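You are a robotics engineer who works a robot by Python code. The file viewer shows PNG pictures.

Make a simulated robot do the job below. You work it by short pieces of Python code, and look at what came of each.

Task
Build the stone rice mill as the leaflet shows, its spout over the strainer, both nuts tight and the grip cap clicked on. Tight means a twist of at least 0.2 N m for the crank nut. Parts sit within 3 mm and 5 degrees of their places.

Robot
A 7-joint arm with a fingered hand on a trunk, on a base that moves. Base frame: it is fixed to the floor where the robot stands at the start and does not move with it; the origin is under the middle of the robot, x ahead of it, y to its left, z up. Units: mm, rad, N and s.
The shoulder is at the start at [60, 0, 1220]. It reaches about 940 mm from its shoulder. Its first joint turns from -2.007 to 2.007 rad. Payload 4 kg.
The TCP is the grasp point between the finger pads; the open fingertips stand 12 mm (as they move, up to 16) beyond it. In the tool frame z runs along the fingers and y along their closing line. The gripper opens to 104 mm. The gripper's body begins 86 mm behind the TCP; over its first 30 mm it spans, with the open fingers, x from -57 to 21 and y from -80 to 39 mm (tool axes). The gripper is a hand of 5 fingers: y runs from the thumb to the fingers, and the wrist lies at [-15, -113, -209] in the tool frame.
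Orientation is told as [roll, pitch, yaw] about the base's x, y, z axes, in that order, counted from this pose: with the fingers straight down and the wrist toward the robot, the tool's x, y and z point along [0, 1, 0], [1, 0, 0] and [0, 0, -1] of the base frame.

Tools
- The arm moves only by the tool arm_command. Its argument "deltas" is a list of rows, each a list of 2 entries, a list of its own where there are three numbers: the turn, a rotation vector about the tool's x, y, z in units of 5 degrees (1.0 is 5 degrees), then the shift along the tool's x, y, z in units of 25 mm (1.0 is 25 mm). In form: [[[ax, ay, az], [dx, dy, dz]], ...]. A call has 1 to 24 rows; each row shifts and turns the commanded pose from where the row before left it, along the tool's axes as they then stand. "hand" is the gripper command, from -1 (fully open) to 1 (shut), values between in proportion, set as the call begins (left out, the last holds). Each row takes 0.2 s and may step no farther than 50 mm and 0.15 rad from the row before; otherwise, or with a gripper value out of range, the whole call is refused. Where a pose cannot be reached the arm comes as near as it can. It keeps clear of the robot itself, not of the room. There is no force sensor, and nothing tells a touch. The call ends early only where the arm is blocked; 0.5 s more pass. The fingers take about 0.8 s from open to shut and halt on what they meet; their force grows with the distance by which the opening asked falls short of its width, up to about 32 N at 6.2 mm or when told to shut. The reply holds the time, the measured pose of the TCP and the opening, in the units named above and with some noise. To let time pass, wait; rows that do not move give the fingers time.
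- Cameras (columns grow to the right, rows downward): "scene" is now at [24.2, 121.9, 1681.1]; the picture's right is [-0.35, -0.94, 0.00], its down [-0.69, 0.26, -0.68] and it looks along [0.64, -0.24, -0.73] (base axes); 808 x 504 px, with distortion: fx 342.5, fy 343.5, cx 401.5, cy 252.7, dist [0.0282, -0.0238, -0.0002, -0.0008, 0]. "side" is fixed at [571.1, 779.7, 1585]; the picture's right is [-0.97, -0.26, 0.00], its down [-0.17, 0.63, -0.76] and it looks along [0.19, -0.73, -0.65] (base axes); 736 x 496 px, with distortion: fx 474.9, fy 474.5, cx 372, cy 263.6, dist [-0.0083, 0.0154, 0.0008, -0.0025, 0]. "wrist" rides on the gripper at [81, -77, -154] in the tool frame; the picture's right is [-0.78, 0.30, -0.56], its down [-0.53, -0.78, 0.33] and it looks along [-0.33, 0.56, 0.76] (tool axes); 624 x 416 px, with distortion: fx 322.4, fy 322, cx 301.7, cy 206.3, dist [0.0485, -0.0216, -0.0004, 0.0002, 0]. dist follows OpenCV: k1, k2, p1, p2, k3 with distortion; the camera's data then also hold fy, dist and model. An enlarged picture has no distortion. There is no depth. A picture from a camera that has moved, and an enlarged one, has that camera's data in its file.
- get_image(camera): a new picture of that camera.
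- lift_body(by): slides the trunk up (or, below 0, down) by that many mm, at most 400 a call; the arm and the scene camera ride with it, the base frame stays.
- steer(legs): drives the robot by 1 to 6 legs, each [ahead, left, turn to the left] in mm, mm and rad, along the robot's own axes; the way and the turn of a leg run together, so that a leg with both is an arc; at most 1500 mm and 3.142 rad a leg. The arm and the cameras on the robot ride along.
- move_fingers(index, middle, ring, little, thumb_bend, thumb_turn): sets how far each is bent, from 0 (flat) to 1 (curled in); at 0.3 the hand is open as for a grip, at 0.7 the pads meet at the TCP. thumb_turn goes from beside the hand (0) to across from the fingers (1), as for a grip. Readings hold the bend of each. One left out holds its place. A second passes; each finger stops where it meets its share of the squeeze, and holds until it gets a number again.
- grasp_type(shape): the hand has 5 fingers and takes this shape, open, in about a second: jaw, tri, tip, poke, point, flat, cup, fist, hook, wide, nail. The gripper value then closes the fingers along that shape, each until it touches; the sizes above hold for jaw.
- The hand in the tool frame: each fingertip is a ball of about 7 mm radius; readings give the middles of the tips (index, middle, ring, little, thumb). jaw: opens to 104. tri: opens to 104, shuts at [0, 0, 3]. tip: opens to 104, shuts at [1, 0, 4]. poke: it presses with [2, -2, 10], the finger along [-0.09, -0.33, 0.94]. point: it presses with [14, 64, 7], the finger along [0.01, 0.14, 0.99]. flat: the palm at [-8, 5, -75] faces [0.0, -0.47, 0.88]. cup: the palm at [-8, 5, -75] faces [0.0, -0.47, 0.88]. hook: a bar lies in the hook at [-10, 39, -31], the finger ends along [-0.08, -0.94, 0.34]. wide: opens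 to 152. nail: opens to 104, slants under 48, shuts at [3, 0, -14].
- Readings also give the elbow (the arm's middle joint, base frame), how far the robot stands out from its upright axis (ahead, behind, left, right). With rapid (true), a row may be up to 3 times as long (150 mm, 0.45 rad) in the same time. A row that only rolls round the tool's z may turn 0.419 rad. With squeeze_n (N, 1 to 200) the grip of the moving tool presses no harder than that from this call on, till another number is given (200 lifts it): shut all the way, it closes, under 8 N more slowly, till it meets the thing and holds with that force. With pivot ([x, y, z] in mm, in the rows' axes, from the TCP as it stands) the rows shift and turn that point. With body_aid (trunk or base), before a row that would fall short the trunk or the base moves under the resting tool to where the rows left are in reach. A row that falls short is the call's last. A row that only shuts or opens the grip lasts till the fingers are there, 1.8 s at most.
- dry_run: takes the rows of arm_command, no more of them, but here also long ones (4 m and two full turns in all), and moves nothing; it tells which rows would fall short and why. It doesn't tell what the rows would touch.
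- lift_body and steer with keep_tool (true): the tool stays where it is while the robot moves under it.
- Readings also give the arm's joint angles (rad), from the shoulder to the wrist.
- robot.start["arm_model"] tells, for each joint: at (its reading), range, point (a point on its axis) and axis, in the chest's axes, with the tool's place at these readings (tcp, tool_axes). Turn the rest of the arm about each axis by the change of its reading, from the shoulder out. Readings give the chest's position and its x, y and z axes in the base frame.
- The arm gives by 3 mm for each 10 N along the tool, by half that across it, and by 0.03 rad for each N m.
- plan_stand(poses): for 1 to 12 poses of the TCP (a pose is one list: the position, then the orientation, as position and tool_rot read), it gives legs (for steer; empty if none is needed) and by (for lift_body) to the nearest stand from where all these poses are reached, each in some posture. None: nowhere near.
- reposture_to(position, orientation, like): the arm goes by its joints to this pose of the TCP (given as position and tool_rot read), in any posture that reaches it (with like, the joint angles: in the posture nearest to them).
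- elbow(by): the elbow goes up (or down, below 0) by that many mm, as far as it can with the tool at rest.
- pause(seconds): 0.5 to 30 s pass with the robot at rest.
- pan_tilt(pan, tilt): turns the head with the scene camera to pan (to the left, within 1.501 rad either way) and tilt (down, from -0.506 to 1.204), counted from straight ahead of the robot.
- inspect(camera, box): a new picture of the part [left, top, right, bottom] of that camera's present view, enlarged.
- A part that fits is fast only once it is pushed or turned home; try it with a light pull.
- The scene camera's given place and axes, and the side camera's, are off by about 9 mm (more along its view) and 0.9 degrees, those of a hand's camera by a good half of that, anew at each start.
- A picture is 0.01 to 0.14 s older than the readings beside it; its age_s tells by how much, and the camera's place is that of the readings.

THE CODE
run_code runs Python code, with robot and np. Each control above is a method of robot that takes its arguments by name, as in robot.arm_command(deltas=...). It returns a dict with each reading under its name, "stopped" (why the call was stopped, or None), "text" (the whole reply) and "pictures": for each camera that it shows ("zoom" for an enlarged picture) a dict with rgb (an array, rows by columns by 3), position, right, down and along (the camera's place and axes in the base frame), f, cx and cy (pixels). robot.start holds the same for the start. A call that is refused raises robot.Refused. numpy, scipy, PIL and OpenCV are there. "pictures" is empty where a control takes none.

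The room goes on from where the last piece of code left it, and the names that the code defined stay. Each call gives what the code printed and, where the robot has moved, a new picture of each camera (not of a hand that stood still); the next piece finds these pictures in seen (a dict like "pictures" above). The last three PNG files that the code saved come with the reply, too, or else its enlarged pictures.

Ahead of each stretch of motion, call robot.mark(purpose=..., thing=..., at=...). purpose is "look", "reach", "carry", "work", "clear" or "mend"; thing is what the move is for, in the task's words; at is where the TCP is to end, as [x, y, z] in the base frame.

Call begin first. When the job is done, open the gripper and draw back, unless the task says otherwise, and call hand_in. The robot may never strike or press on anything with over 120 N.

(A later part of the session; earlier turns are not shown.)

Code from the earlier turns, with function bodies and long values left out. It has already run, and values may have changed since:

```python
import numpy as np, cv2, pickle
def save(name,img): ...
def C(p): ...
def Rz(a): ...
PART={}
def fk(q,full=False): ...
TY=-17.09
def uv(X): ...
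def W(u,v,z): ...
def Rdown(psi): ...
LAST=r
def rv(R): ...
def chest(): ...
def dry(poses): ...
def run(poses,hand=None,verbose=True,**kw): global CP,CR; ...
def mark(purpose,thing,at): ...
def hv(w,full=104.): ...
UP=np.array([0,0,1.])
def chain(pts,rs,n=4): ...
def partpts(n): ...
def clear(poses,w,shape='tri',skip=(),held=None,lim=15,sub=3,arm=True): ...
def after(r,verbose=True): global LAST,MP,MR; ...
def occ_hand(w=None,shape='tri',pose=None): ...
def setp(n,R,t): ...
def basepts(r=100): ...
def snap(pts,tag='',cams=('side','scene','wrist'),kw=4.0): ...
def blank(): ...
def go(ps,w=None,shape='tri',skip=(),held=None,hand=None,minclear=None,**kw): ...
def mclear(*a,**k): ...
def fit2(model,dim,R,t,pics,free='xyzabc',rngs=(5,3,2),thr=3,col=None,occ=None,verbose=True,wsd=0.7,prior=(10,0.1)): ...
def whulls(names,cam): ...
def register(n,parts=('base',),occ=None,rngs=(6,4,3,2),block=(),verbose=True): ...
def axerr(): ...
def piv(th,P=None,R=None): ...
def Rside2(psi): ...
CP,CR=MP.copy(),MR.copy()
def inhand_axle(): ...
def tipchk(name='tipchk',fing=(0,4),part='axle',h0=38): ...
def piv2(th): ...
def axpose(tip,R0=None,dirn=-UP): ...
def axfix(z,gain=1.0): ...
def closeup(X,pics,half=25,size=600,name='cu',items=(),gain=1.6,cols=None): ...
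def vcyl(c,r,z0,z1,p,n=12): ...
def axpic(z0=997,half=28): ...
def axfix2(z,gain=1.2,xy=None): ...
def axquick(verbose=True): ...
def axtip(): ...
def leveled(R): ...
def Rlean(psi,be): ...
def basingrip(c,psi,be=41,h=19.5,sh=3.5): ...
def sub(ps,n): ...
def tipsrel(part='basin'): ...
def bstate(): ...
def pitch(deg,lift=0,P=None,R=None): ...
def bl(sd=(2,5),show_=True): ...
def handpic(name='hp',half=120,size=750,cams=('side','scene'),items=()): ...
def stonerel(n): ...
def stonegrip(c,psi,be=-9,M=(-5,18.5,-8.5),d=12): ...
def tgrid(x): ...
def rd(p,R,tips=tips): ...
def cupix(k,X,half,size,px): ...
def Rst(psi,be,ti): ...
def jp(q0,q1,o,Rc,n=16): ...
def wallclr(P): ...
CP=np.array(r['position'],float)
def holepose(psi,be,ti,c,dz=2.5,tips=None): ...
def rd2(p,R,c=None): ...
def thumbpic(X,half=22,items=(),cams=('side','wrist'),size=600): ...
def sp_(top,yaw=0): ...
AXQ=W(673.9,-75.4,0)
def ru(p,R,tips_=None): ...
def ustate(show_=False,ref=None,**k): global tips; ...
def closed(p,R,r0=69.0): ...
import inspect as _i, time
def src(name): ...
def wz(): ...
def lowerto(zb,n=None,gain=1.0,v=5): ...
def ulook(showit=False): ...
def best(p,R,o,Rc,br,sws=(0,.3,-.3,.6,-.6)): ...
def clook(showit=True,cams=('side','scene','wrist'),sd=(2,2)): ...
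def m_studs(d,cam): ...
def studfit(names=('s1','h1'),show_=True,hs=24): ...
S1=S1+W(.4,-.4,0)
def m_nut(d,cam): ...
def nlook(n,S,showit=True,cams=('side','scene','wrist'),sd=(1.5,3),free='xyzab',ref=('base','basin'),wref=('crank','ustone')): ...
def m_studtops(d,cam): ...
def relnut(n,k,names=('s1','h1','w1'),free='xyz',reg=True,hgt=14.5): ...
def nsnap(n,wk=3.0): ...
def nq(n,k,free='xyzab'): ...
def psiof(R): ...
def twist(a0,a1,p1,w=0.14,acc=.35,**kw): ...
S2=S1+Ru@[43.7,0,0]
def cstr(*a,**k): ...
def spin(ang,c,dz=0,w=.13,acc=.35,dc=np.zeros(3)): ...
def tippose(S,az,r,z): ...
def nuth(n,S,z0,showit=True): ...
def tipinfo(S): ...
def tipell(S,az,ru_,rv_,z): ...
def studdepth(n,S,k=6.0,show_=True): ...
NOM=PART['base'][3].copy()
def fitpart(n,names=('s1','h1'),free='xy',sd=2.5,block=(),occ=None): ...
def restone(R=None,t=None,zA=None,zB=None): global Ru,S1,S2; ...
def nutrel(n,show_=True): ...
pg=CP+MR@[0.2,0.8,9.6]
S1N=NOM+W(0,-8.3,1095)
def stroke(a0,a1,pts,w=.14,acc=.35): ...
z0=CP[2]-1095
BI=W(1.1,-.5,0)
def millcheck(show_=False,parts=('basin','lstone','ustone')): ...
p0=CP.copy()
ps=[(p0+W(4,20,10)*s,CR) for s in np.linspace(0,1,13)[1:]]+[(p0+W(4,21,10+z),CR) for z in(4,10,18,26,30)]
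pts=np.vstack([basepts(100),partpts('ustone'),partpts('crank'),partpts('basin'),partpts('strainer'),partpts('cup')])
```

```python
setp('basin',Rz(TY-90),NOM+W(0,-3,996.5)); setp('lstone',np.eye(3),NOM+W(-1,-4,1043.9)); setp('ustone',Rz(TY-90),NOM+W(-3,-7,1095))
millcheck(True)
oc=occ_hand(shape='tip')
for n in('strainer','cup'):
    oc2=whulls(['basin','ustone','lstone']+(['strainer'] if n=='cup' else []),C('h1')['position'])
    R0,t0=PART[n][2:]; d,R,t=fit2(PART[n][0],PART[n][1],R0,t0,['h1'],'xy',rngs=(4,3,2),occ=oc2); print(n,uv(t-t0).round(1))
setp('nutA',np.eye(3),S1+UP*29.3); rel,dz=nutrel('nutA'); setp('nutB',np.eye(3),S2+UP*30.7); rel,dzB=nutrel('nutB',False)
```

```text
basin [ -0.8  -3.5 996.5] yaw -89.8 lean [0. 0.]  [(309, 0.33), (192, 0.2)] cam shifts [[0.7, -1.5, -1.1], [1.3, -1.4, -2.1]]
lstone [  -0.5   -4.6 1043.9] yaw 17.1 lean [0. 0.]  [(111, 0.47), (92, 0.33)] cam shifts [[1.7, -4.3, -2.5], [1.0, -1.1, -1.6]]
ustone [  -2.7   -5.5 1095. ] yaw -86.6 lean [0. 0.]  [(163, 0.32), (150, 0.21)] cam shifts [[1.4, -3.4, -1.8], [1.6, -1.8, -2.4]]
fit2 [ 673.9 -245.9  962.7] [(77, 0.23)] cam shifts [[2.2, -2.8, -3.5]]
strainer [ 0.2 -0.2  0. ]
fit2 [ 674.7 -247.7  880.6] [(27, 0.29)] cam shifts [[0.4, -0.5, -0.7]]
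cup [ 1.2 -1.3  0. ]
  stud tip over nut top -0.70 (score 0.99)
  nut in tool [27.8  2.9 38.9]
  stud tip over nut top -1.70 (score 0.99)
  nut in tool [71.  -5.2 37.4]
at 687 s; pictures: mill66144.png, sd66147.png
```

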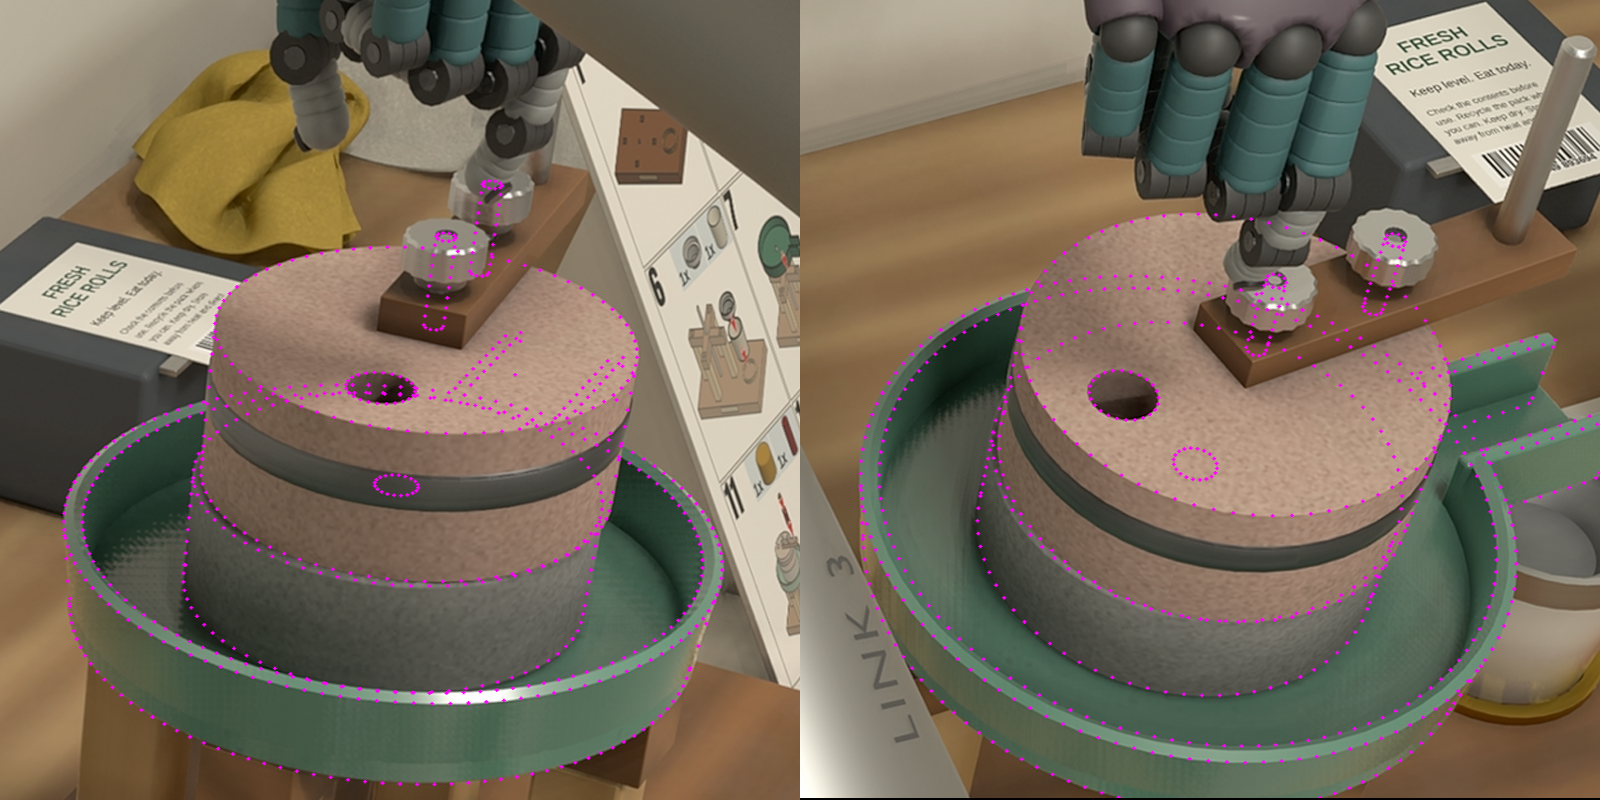

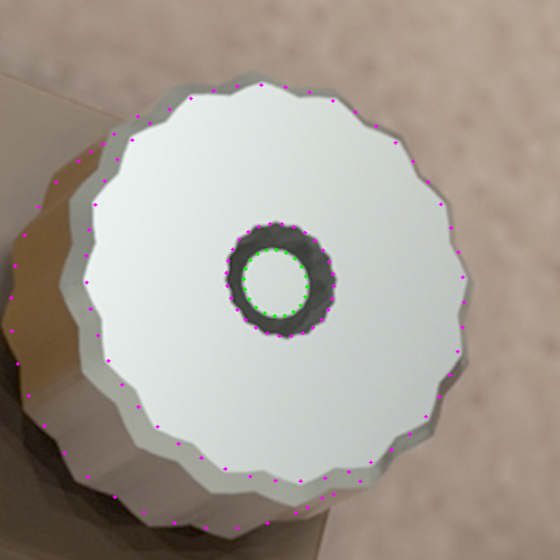

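```python
restone(zA=29.7,zB=30.7)
r=after(robot.grasp_type(shape='tri')); print(LAST['fingertips'])
mark('mend','upper stone',S1+UP*28)
ps=stroke(-187,56,[(.5,S1+W(2,10,64)),(1,S1+UP*46)],w=.147); print(len(ps),dry(ps)[:40]); clear(ps,50,'tri',lim=12)
go(ps,hand=hv(36,102)); print(LAST['fingertips'])
rel,dz=nutrel('nutA')
```

```text
t 688.0 stopped None | tcp [ 677.4  -64.1 1164.2] err [-1.5 -0.9  1.6] [-0.7  0.8  0.5] rot [0.04 0.41 0.17] | w 101.7 q [-0.    1.1  -1.21  1.    0.49  2.    2.26] cz 1219.7
[[8.4, 57.8, 3.0], [-9.0, 55.2, 4.7], [-25.1, -6.7, -54.2], [-36.1, -8.4, -62.1], [-0.7, -58.8, 2.1]]
30 would fall short: row 2, 3, 4, 5, 6, 7, 
clear: lstone/forearm -69.4@26, basin/forearm -68.8@29, ustone/forearm -66.1@29, beamF/forearm -59.3@27, beamN/wrist -53.3@12, basin/wrist -50.4@15, leg_near/forearm -49.7@27, beamF/wrist -47.5@23, lstone/wrist -47.2@15, cup/wrist -44.5@23, leg_far/wrist -44.0@11, cup/forearm -42.6@23, strainer/wrist -41.7@23, strainer/forearm -39.9@23, ustone/thumb -39.9@17, ustone/palm -39.8@15, leg_near/wrist -38.5@22, leg_left/wrist -36.4@3, beamN/forearm -36.3@29, ustone/middle -35.9@18, ustone/index -35.8@23, ustone/ring -34.9@22, lstone/palm -34.8@28, axle/forearm -34.1@29, leg_far/forearm -32.5@11, leg_left/forearm -24.4@3, ustone/little -23.9@22, ustone/wrist -22.7@3, basin/palm -21.5@29, axle/palm -20.0@6, crank/thumb -17.9@23, basin/camera -15.8@16, nutA/index -13.9@0, beamN/camera -12.8@8, crank/index -11.7@0, crank/middle -10.1@0, crank/ring -9.2@29, nutB/thumb -7.6@23, leg_mid/camera -6.9@29, crank/forearm -6.5@29, beamF/camera -4.3@17, lstone/thumb -3.9@29, nutB/middle -2.7@0, leg_mid/forearm -2.4@29, leg_far/camera -1.4@8, axle/index -0.6@25, crank/little 0.7@29, nutA/thumb 0.7@17, lstone/little 1.1@29, lstone/middle 1.1@29,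 strainer/camera 1.3@18, base/wrist 1.5@29, base/forearm 3.8@29, leg_near/camera 4.7@19, nutA/ring 4.8@24, crank/palm 5.1@0, nutA/middle 6.0@0, axle/thumb 6.9@10, lstone/ring 7.1@29, lstone/index 8.1@29, nutB/index 8.2@3, nutA/forearm 8.2@28, beamF/palm 8.9@29, nutB/ring 9.9@29, axle/wrist 10.8@11, axle/middle 11.6@22 of 30
would fall short: row 2, 3, 4, 5, 6, 7, 8, 9, 10, 11, 12, 13, 14, 15 (row 2: the arm would meet the robot's body; short by 1.0 mm and 0.157 rad; the last pose is in reach with the trunk moved by -200.0 mm; with body_aid the robot looks for a place from which the rows are in reach)
fingertips at the last pose, as now bent (base frame): [[584.0, -232.0, 1145.0], [573.0, -245.0, 1147.0], [599.0, -303.0, 1087.0], [591.0, -311.0, 1080.0], [652.0, -328.0, 1144.0]]
Traceback (most recent call last):
  File "code321", line 5, in <module>
    go(ps,hand=hv(36,102)); print(LAST['fingertips'])
    ~~^^^^^^^^^^^^^^^^^^^^
  File "code36", line 4, in go
    if not tx.startswith('every row'): print(tx); raise RuntimeError('not reachable')
                                                  ^^^^^^^^^^^^^^^^^^^^^^^^^^^^^^^^^^^
RuntimeError: not reachable
at 688 s; pictures: scene, wrist, side
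```

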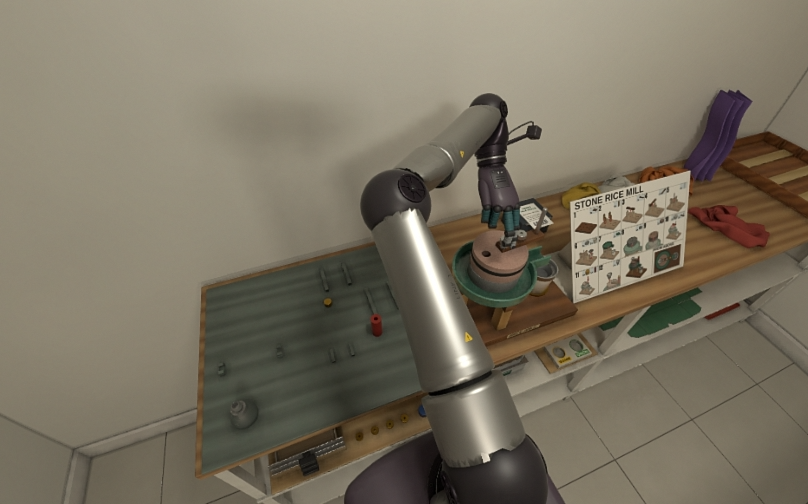

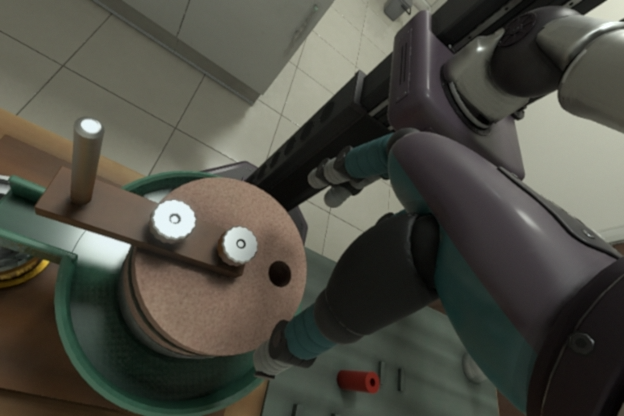

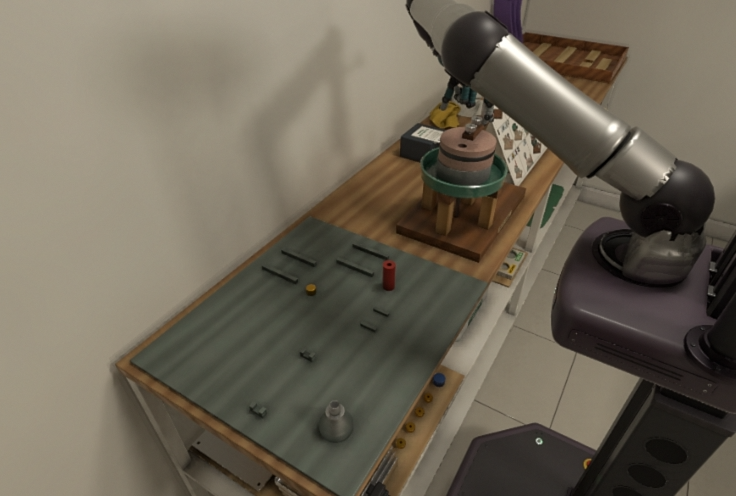

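```python
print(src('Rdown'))
import types,builtins
used={}
for k,f in list(globals().items()):
    if isinstance(f,types.FunctionType) and f.__globals__ is globals():
        names=set(); st=[f.__code__]
        while st:
            c_=st.pop(); import dis
            names|={i.argval for i in dis.get_instructions(c_) if i.opname=='LOAD_GLOBAL'}; st+=[x for x in c_.co_consts if isinstance(x,types.CodeType)]
        for n_ in names:
            if n_ in globals() and not isinstance(globals()[n_],(types.FunctionType,types.ModuleType,type)): used.setdefault(n_,[]).append(k)
for k in sorted(used): print(k,used[k][:6])
import subprocess; print(subprocess.run("grep -n 'R0=' lib*.py | cut -c1-200",shell=True,capture_output=True,text=True).stdout)
```

```text
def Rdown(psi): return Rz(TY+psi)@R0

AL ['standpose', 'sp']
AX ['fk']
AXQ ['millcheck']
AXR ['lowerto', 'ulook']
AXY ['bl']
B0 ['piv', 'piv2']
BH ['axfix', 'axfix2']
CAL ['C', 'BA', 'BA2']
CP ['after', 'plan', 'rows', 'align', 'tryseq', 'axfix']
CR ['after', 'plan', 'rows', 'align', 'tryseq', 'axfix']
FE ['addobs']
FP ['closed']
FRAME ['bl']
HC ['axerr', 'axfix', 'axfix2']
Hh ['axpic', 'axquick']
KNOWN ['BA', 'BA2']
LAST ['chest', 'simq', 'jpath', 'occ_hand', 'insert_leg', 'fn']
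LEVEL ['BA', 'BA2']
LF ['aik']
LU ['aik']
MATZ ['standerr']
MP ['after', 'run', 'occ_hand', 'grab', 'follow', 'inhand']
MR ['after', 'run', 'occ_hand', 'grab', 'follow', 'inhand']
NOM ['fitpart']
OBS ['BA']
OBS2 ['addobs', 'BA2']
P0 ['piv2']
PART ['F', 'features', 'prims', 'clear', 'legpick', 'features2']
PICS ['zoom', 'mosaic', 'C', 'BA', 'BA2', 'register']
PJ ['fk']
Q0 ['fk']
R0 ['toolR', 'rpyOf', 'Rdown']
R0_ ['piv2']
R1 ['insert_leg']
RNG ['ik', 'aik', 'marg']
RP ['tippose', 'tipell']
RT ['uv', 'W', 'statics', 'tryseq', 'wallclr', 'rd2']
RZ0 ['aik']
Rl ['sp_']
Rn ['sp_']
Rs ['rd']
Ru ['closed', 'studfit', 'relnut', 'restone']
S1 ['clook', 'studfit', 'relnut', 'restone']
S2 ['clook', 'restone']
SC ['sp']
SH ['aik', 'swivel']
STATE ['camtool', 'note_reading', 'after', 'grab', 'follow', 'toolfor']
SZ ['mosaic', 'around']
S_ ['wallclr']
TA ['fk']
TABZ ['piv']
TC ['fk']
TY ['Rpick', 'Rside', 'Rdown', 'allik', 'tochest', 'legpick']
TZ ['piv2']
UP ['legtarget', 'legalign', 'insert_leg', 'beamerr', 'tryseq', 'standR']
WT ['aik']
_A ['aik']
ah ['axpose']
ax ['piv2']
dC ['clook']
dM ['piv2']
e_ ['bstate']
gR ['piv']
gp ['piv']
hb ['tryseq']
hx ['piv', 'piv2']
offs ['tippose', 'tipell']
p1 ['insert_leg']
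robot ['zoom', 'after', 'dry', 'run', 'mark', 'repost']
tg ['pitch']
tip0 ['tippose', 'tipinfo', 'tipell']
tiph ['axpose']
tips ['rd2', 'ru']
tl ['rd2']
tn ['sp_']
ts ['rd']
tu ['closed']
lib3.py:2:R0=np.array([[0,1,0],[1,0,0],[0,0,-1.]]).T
at 688 s; pictures: none, as the robot has not moved
```

```python
R0=np.array([[0,1,0],[1,0,0],[0,0,-1.]]).T
_R0=R0.copy()
def Rdown(psi): return Rz(TY+psi)@_R0
print(np.degrees(rv(CR@Rdown(-187).T)))
def go(ps,hand=None,**kw):
    a=np.linalg.norm(rv(ps[0][1]@CR.T)); assert a<0.16 and np.linalg.norm(ps[0][0]-CP)<51,('first row jumps',a)
    tx=dry(ps)
    if not tx.startswith('every row'): print(tx); raise RuntimeError('not reachable')
    return run(ps,hand=hand,**kw)
ps=stroke(-187,56,[(.5,S1+W(2,10,64)),(1,S1+UP*46)],w=.147); print(len(ps)); assert mclear(ps,50,'tri',lim=12)>3
go(ps,hand=hv(36,102)); print(LAST['fingertips'])
rel,dz=nutrel('nutA')
```

```text
[0. 0. 0.]
30
t 696.8 stopped None | tcp [ 668.7  -90.2 1144.8] err [-2.9 -1.   3.8] [-1.3  0.1  3.2] rot [-0.25  0.28  0.19] | w 37.4 q [ 1.01  0.68  0.26  1.32  0.48  1.33 -1.93] cz 1220.8
[[8.6, 24.8, 4.1], [-9.1, 24.0, 3.4], [-25.1, -6.7, -54.2], [-36.1, -8.2, -61.5], [0.2, -26.0, 2.7]]
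  stud tip over nut top -0.80 (score 0.99)
  nut in tool [-1.3  1.7 20.1]
at 697 s; pictures: scene, wrist, side, sd66295.png
```

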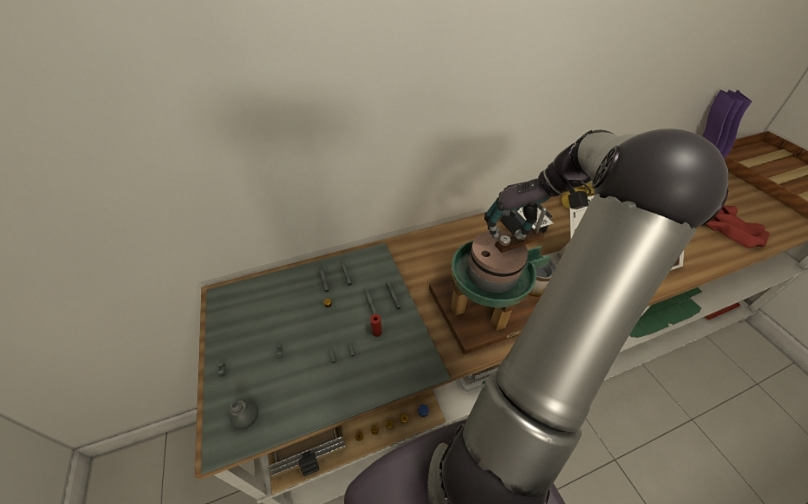

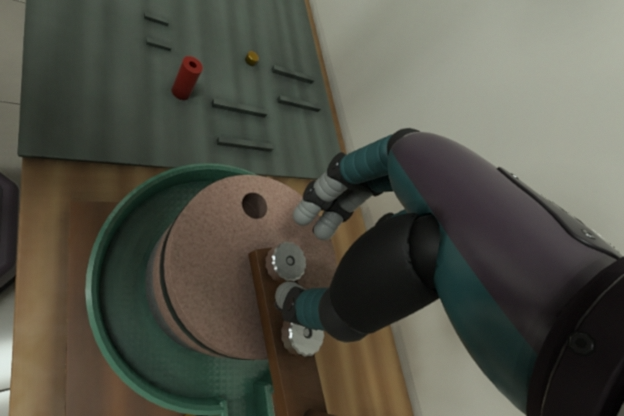

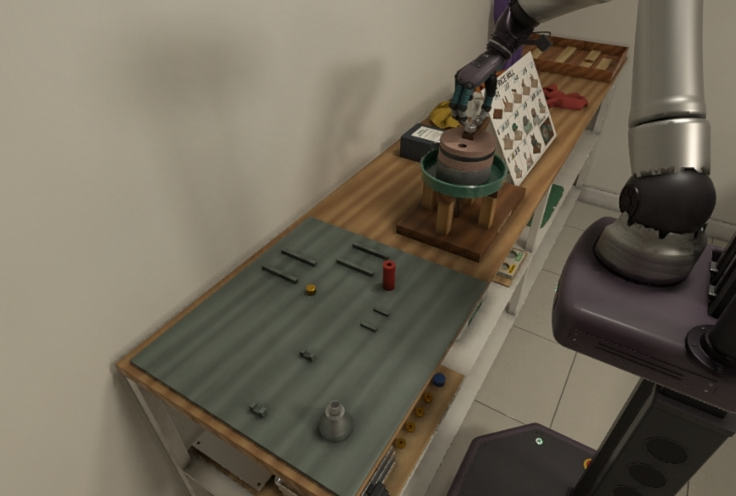

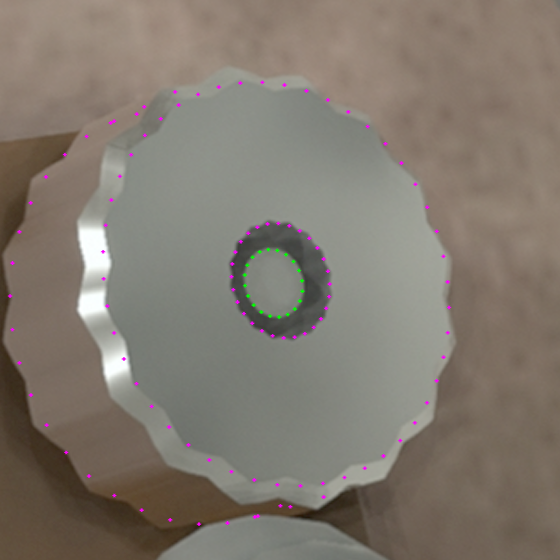

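```python
pg=CP+MR@(rel-np.array([0,0,-1.2]))*1.0+UP*2.0
run([(CP+(pg-CP)*np.array([min(1,2*s),min(1,2*s),s]),CR) for s in(.3,.6,.85,1)])
rel,dz=nutrel('nutA',False)
p=CP+MR@(rel-np.array([0,0,-1.2]))*0.8
run([(p,CR)],hand=1.0,squeeze_n=17); print(LAST['fingertips'])
rel,dz=nutrel('nutA',False); blank()
```

```text
t 698.0 stopped None | tcp [ 669.8  -90.8 1125.2] err [-3.7 -2.1  3.5] [-2.2  0.1  3.4] rot [-0.18  0.4   0.26] | w 37.4 q [ 0.99  0.7   0.23  1.34  0.5   1.3  -1.96] cz 1220.4
  stud tip over nut top -0.80 (score 0.98)
  nut in tool [0.5 0.  0.5]
t 698.8 stopped None | tcp [ 670.   -90.5 1122.3] err [-3.2 -2.1  1.9] [-2.6  0.2  1.7] rot [-0.17  0.35  0.19] | w 22.9 q [ 0.99  0.7   0.23  1.34  0.5   1.29 -1.96] cz 1220.4
[[9.1, 17.4, 4.7], [-8.6, 16.3, 3.8], [-25.1, -6.7, -54.2], [-36.1, -8.2, -61.5], [0.1, -20.0, 2.8]]
  stud tip over nut top -0.80 (score 0.98)
  nut in tool [ 0.3 -0.7 -2.4]
at 699 s; pictures: scene, wrist, side, z.png
```

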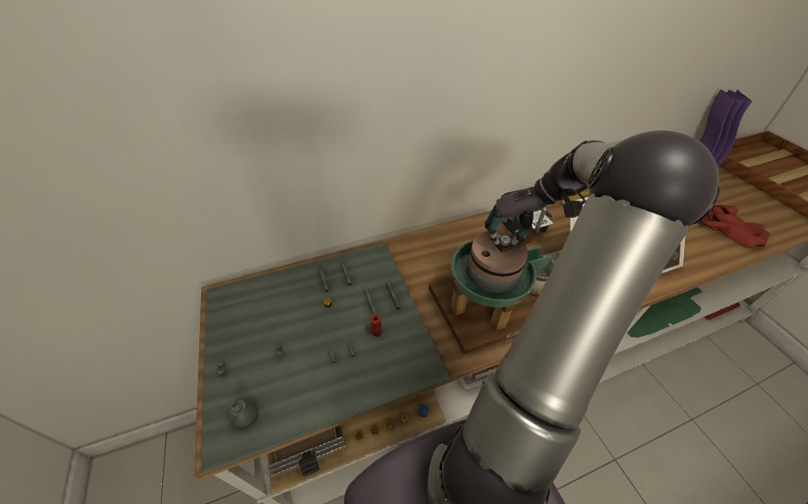

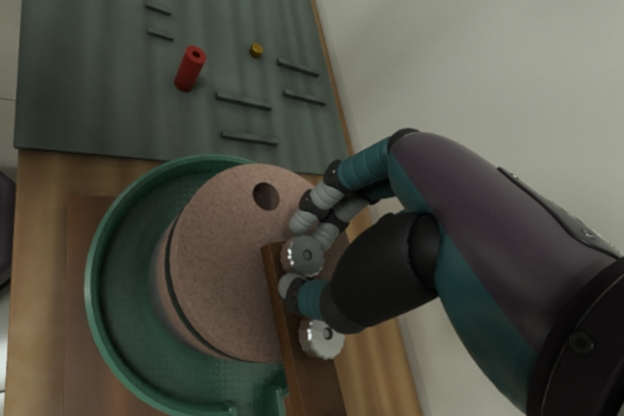

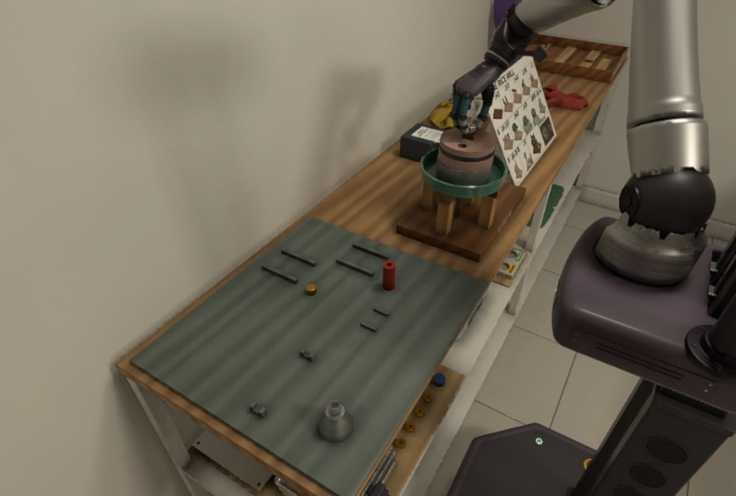

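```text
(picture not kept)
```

```python
def drag(d,n=6):
    p0=CP.copy(); run([(p0+d*s,CR) for s in np.linspace(0,1,n+1)[1:]])
def shiftguess(d,f=(0.3,0.6,1.0)):
    for n,k in zip(('basin','lstone','ustone'),f): setp(n,PART[n][2],PART[n][3]+d*k)
def frame_off():
    out=[]
    for n in('beamN','beamF','leg_far','leg_left'):
        oc2=whulls(['basin','lstone'],C('s1')['position']); Ra,ta=PART[n][2:]
        import io,contextlib
        with contextlib.redirect_stdout(io.StringIO()): d,R,t=fit2(PART[n][0],PART[n][1],Ra,ta,['s1','h1'],'xy' if n[0]=='b' else 'xyab',rngs=(4,3,2),occ=oc2)
        out.append('%s %s lean %s'%(n,uv(t-ta)[:2].round(1),np.degrees(uv(R[:,2]-Ra[:,2])[:2]).round(1)))
    print('; '.join(out))
dd=W(3,6.3,0); drag(dd); shiftguess(dd,(.2,.45,.85)); print(LAST['fingertips'])
millcheck(True); frame_off()
```

```text
t 700.3 stopped None | tcp [ 670.7  -86.3 1122.5] err [-5.5 -4.2  2.2] [-3.5 -4.5  2.1] rot [-0.34  0.45  0.  ] | w 16.2 q [ 0.99  0.7   0.23  1.35  0.5   1.28 -1.95] cz 1220.9
[[7.7, 12.4, 2.9], [-9.0, 11.6, 2.9], [-24.0, -7.8, -63.9], [-35.5, -5.6, -69.2], [0.0, -21.5, 2.9]]
basin [ -0.5  -3.2 996.5] yaw -89.9 lean [0. 0.]  [(295, 0.29), (179, 0.13)] cam shifts [[0.8, -2.0, -1.2], [1.0, -1.0, -1.7]]
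lstone [  -0.5   -4.1 1043.9] yaw 17.1 lean [0. 0.]  [(111, 0.51), (116, 0.39)] cam shifts [[1.9, -5.5, -3.4], [-1.3, 1.1, 2.1]]
ustone [  -2.3   -5.  1095. ] yaw -86.5 lean [0. 0.]  [(154, 0.34), (145, 0.2)] cam shifts [[1.3, -3.3, -1.6], [1.8, -1.7, -2.5]]
beamN [-0.4 -1.7] lean [0. 0.]; beamF [ 0.  -2.6] lean [0. 0.]; leg_far [-0.2 -0.9] lean [-0.1 -0.1]; leg_left [-0.6 -0.3] lean [ 0.8 -1. ]
at 700 s; pictures: scene, wrist, side, mill66367.png
```

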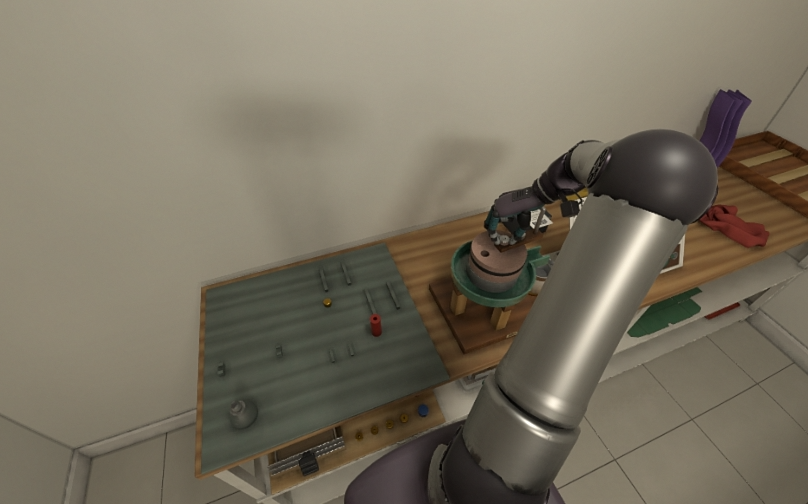

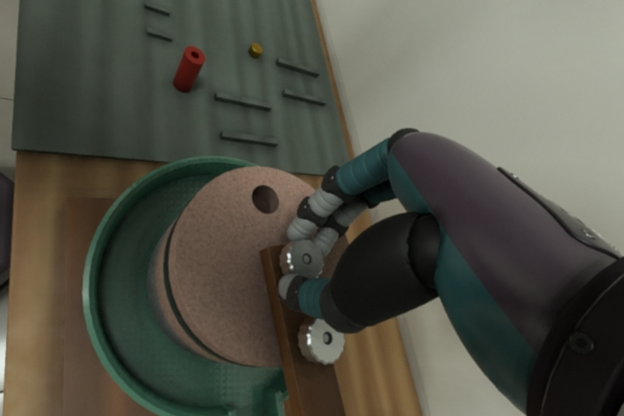

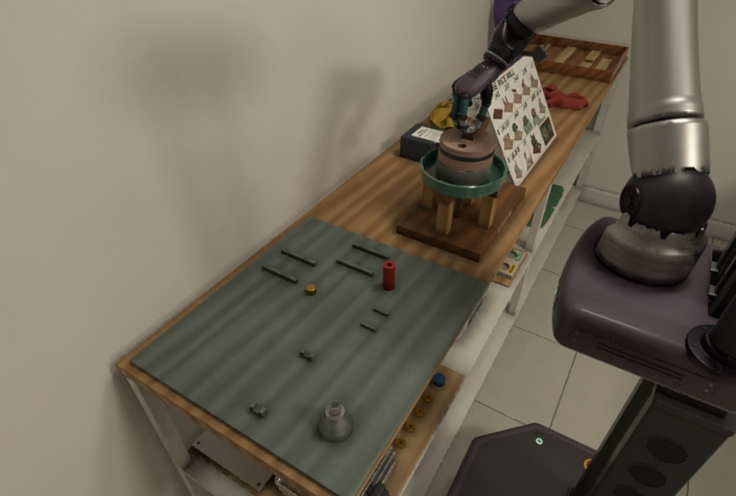

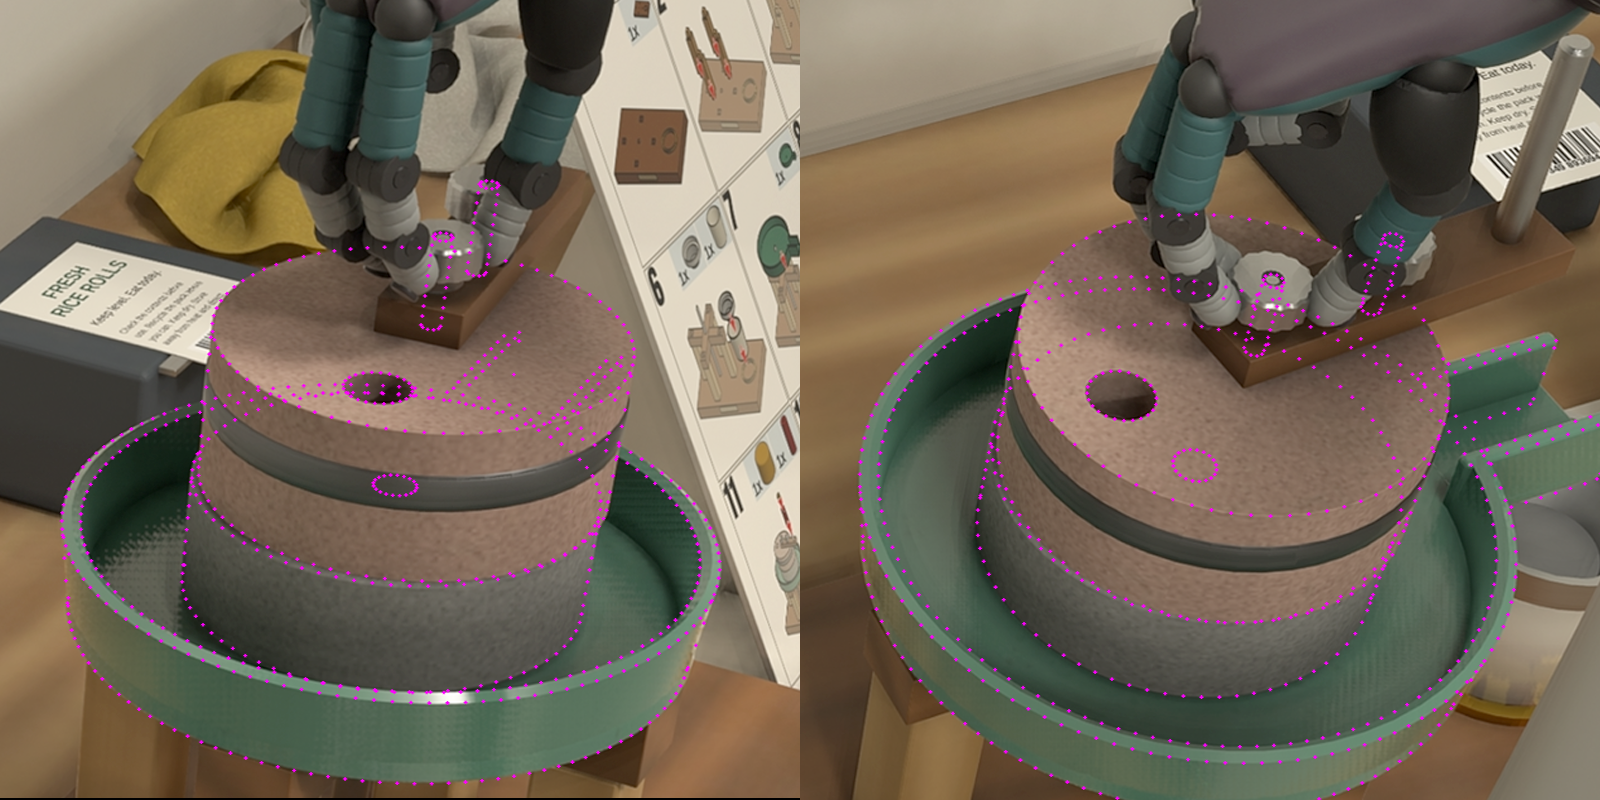

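```python
dd=W(2.0,4.6,0); drag(dd,5); shiftguess(dd,(.4,.5,.7)); print(LAST['fingertips'])
millcheck(True); frame_off()
```

```text
t 701.7 stopped None | tcp [ 673.5  -81.9 1122.9] err [-4.7 -4.4  2.6] [-3.5 -3.7  2.6] rot [-0.41  0.35 -0.08] | w 16.0 q [ 0.98  0.69  0.24  1.36  0.5   1.27 -1.95] cz 1220.9
[[8.4, 11.2, 3.7], [-9.0, 11.6, 2.9], [-25.1, -4.2, -66.1], [-36.7, -5.3, -69.3], [0.2, -19.9, 2.7]]
basin [ -0.4  -2.8 996.5] yaw -90.5 lean [0. 0.]  [(293, 0.27), (184, 0.12)] cam shifts [[0.9, -2.1, -1.3], [0.6, -0.7, -1.2]]
lstone [  -0.1   -3.9 1043.9] yaw 17.1 lean [0. 0.]  [(113, 0.39), (115, 0.43)] cam shifts [[3.3, -8.5, -5.2], [2.4, -2.5, -3.4]]
ustone [  -0.4   -1.9 1095. ] yaw -85.6 lean [0. 0.]  [(153, 0.33), (150, 0.22)] cam shifts [[1.0, -2.4, -1.2], [1.9, -1.8, -2.7]]
beamN [-0.4 -1.1] lean [0. 0.]; beamF [ 0.1 -2.3] lean [0. 0.]; leg_far [-0.2 -0.7] lean [ 0.  -0.3]; leg_left [-0.6 -0.2] lean [ 0.8 -1. ]
at 702 s; pictures: scene, wrist, side, mill66419.png
```

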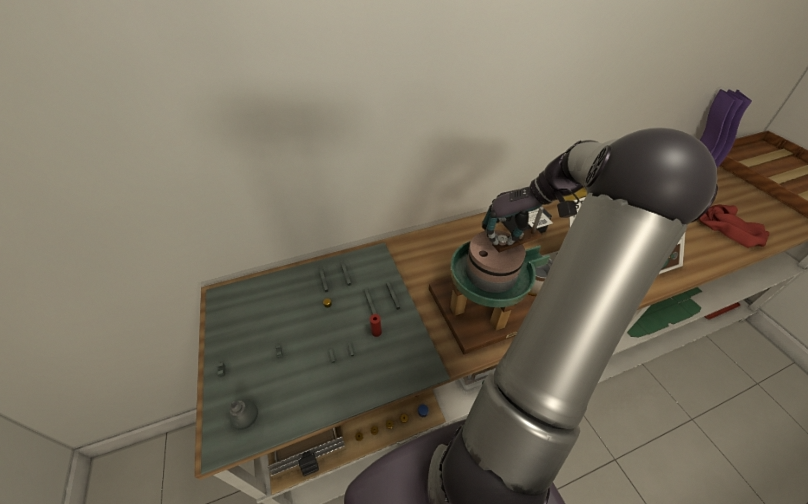

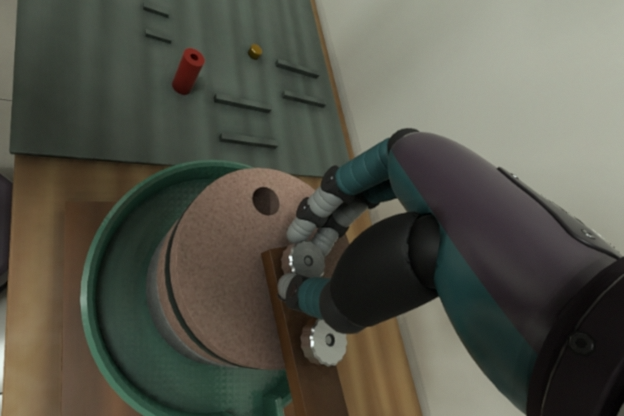

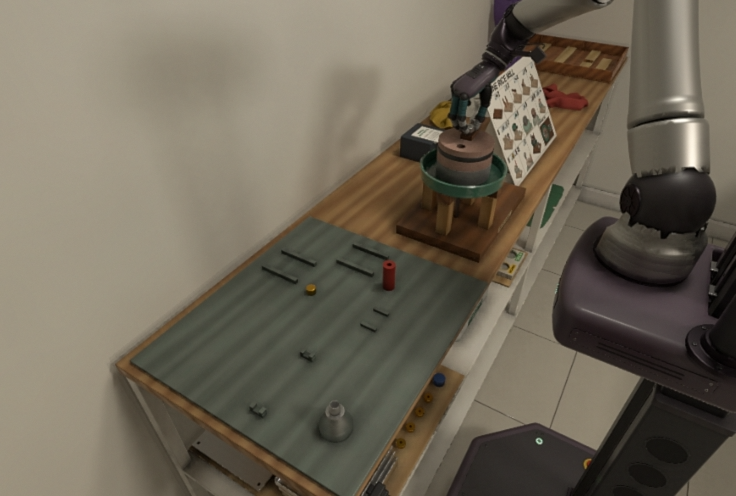

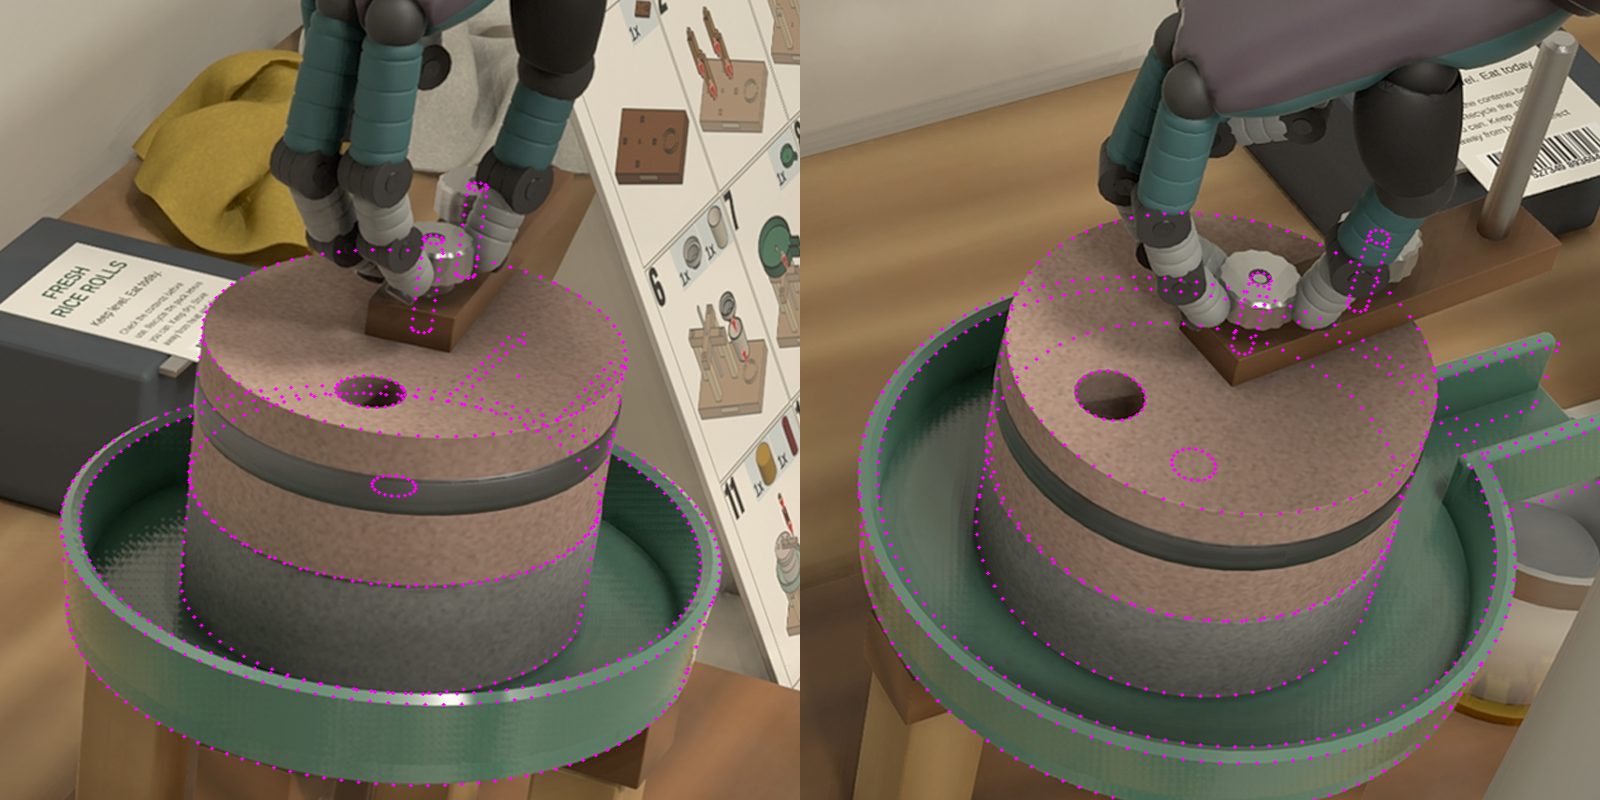

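```python
dd=W(0.3,4.2,0); drag(dd,5); shiftguess(dd,(.4,.5,.6)); print(LAST['fingertips'])
millcheck(True); frame_off()
```

```text
t 702.8 stopped None | tcp [ 674.   -79.4 1123.4] err [-4.5 -6.1  3.1] [-5.2 -5.9  3. ] rot [-0.38  0.4  -0.1 ] | w 16.0 q [ 0.98  0.68  0.24  1.38  0.5   1.26 -1.95] cz 1221.1
[[8.0, 10.2, 2.0], [-9.0, 11.6, 2.9], [-25.1, -4.2, -66.1], [-36.7, -5.3, -69.3], [-0.3, -20.4, 3.3]]
basin [ -0.4  -2.3 996.5] yaw -90.4 lean [0. 0.]  [(292, 0.27), (176, 0.12)] cam shifts [[0.9, -2.1, -1.4], [0.4, -0.5, -0.8]]
lstone [  -0.4   -3.1 1043.9] yaw 17.1 lean [0. 0.]  [(106, 0.46), (120, 0.38)] cam shifts [[2.3, -6.3, -3.8], [0.0, -0.1, 0.1]]
ustone [   0.2   -0.4 1095. ] yaw -85.3 lean [0. 0.]  [(155, 0.31), (150, 0.23)] cam shifts [[1.3, -3.1, -1.5], [2.0, -1.9, -2.8]]
beamN [-0.5 -0.7] lean [0. 0.]; beamF [ 0.1 -2.4] lean [0. 0.]; leg_far [-0.3 -0.5] lean [ 0.1 -0.4]; leg_left [-0.6 -0. ] lean [ 0.7 -1.2]
at 703 s; pictures: scene, wrist, side, mill66462.png
```

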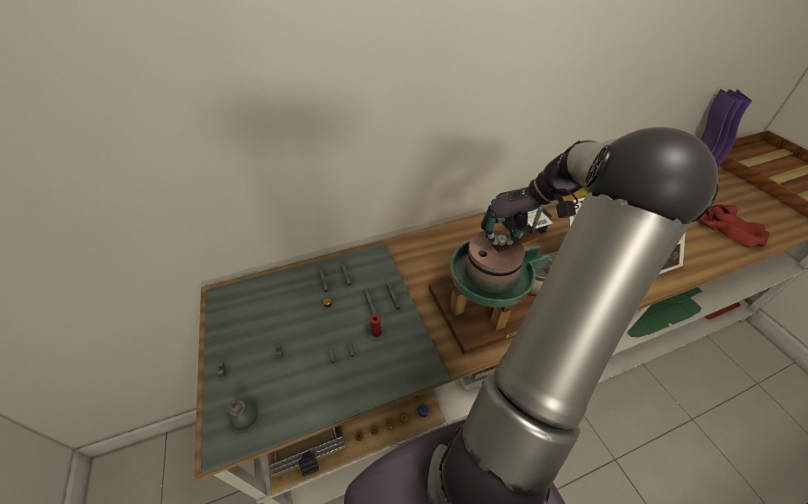

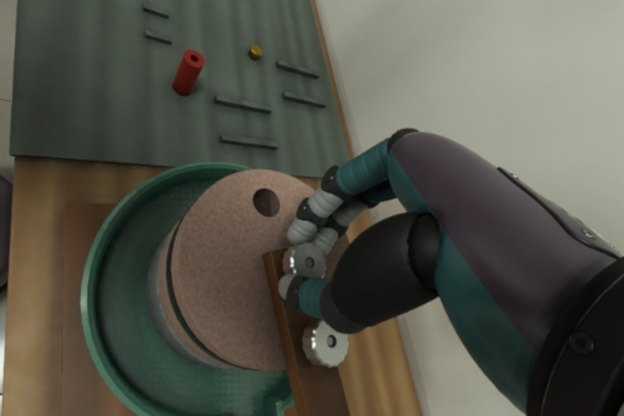

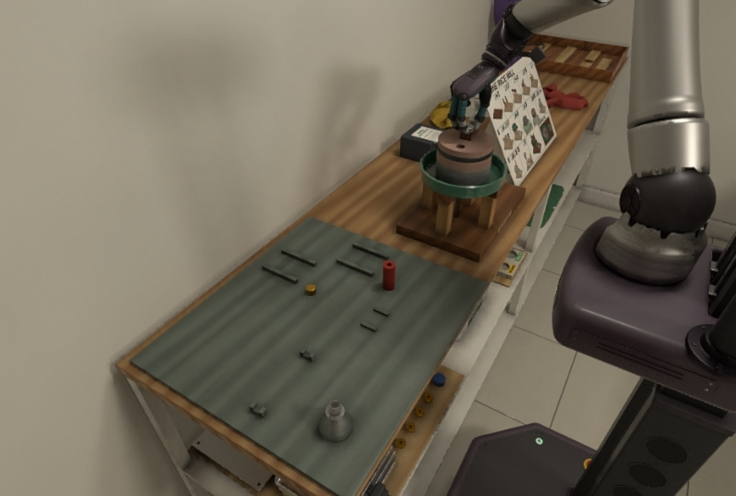

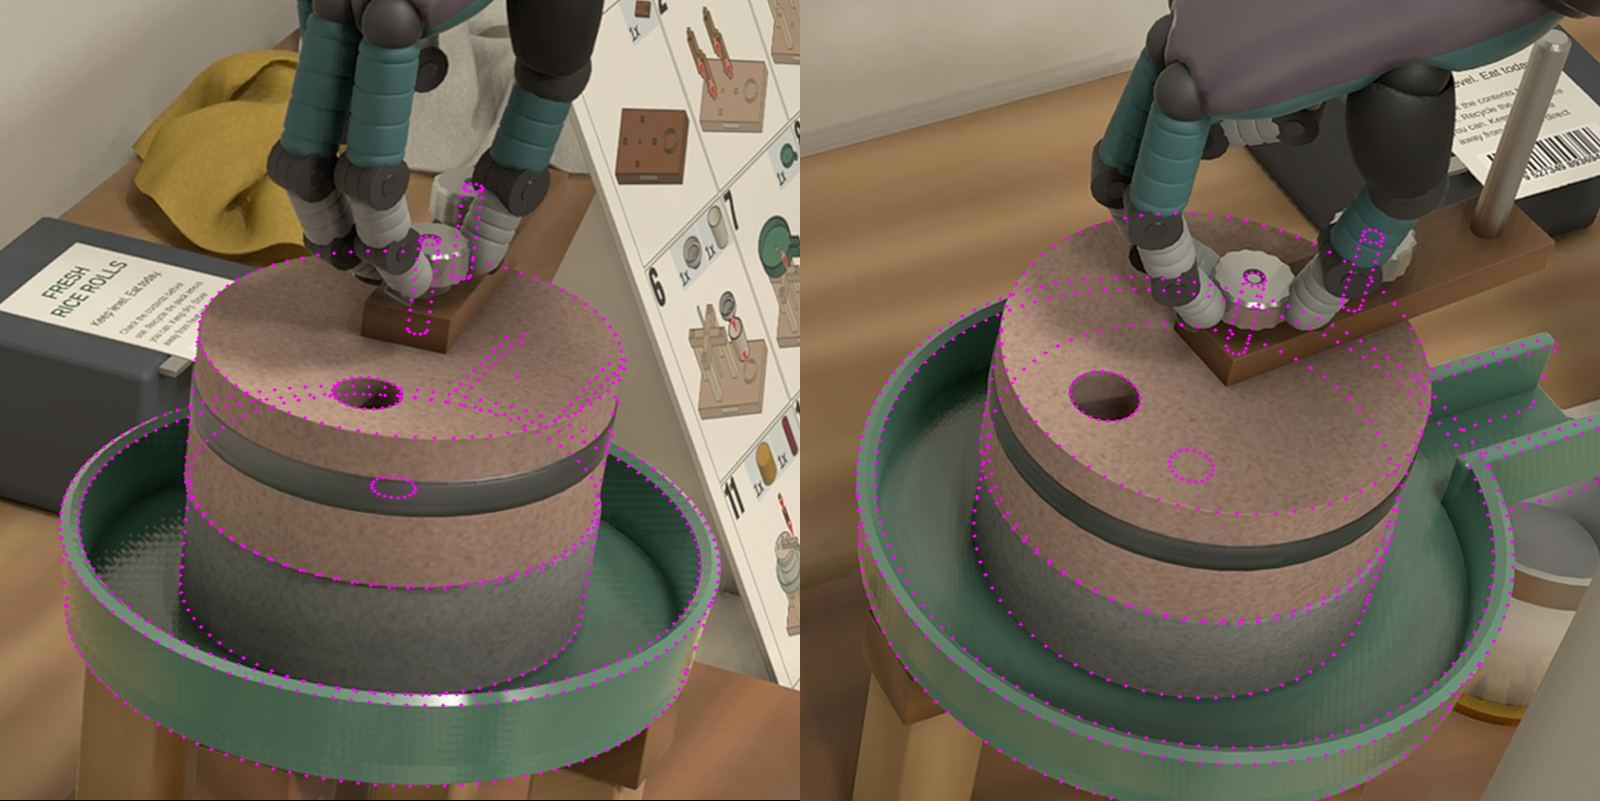

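```python
dd=W(0.0,4.5,0); drag(dd,5); shiftguess(dd,(.4,.5,.6)); print(LAST['fingertips'])
millcheck(True); frame_off()
```

```text
t 704.2 stopped None | tcp [ 672.9  -76.7 1124.2] err [-5.6 -7.8  3.9] [-4.9 -7.5  3.6] rot [-0.58  0.32 -0.28] | w 15.3 q [ 0.98  0.67  0.24  1.39  0.5   1.25 -1.94] cz 1221.2
[[9.3, 9.1, 2.4], [-9.0, 11.6, 2.9], [-25.1, -4.2, -66.1], [-36.7, -5.3, -69.3], [-0.7, -20.5, 2.9]]
basin [  0.   -0.8 996.5] yaw -90.1 lean [0. 0.]  [(293, 0.28), (180, 0.12)] cam shifts [[1.2, -2.5, -1.8], [0.5, -0.8, -1.1]]
lstone [  -0.    -1.4 1043.9] yaw 17.1 lean [0. 0.]  [(101, 0.53), (116, 0.36)] cam shifts [[2.0, -5.1, -3.0], [-0.0, -0.2, -0.1]]
ustone [   1.     1.6 1095. ] yaw -85.0 lean [0. 0.]  [(152, 0.34), (151, 0.26)] cam shifts [[1.1, -2.3, -1.3], [1.9, -2.0, -2.8]]
beamN [-0.1  0.8] lean [0. 0.]; beamF [ 0.5 -1.1] lean [0. 0.]; leg_far [-0.1  0.2] lean [ 0.1 -1.2]; leg_left [-0.4  0.6] lean [ 0.6 -1.7]
at 704 s; pictures: scene, wrist, side, mill66508.png
```

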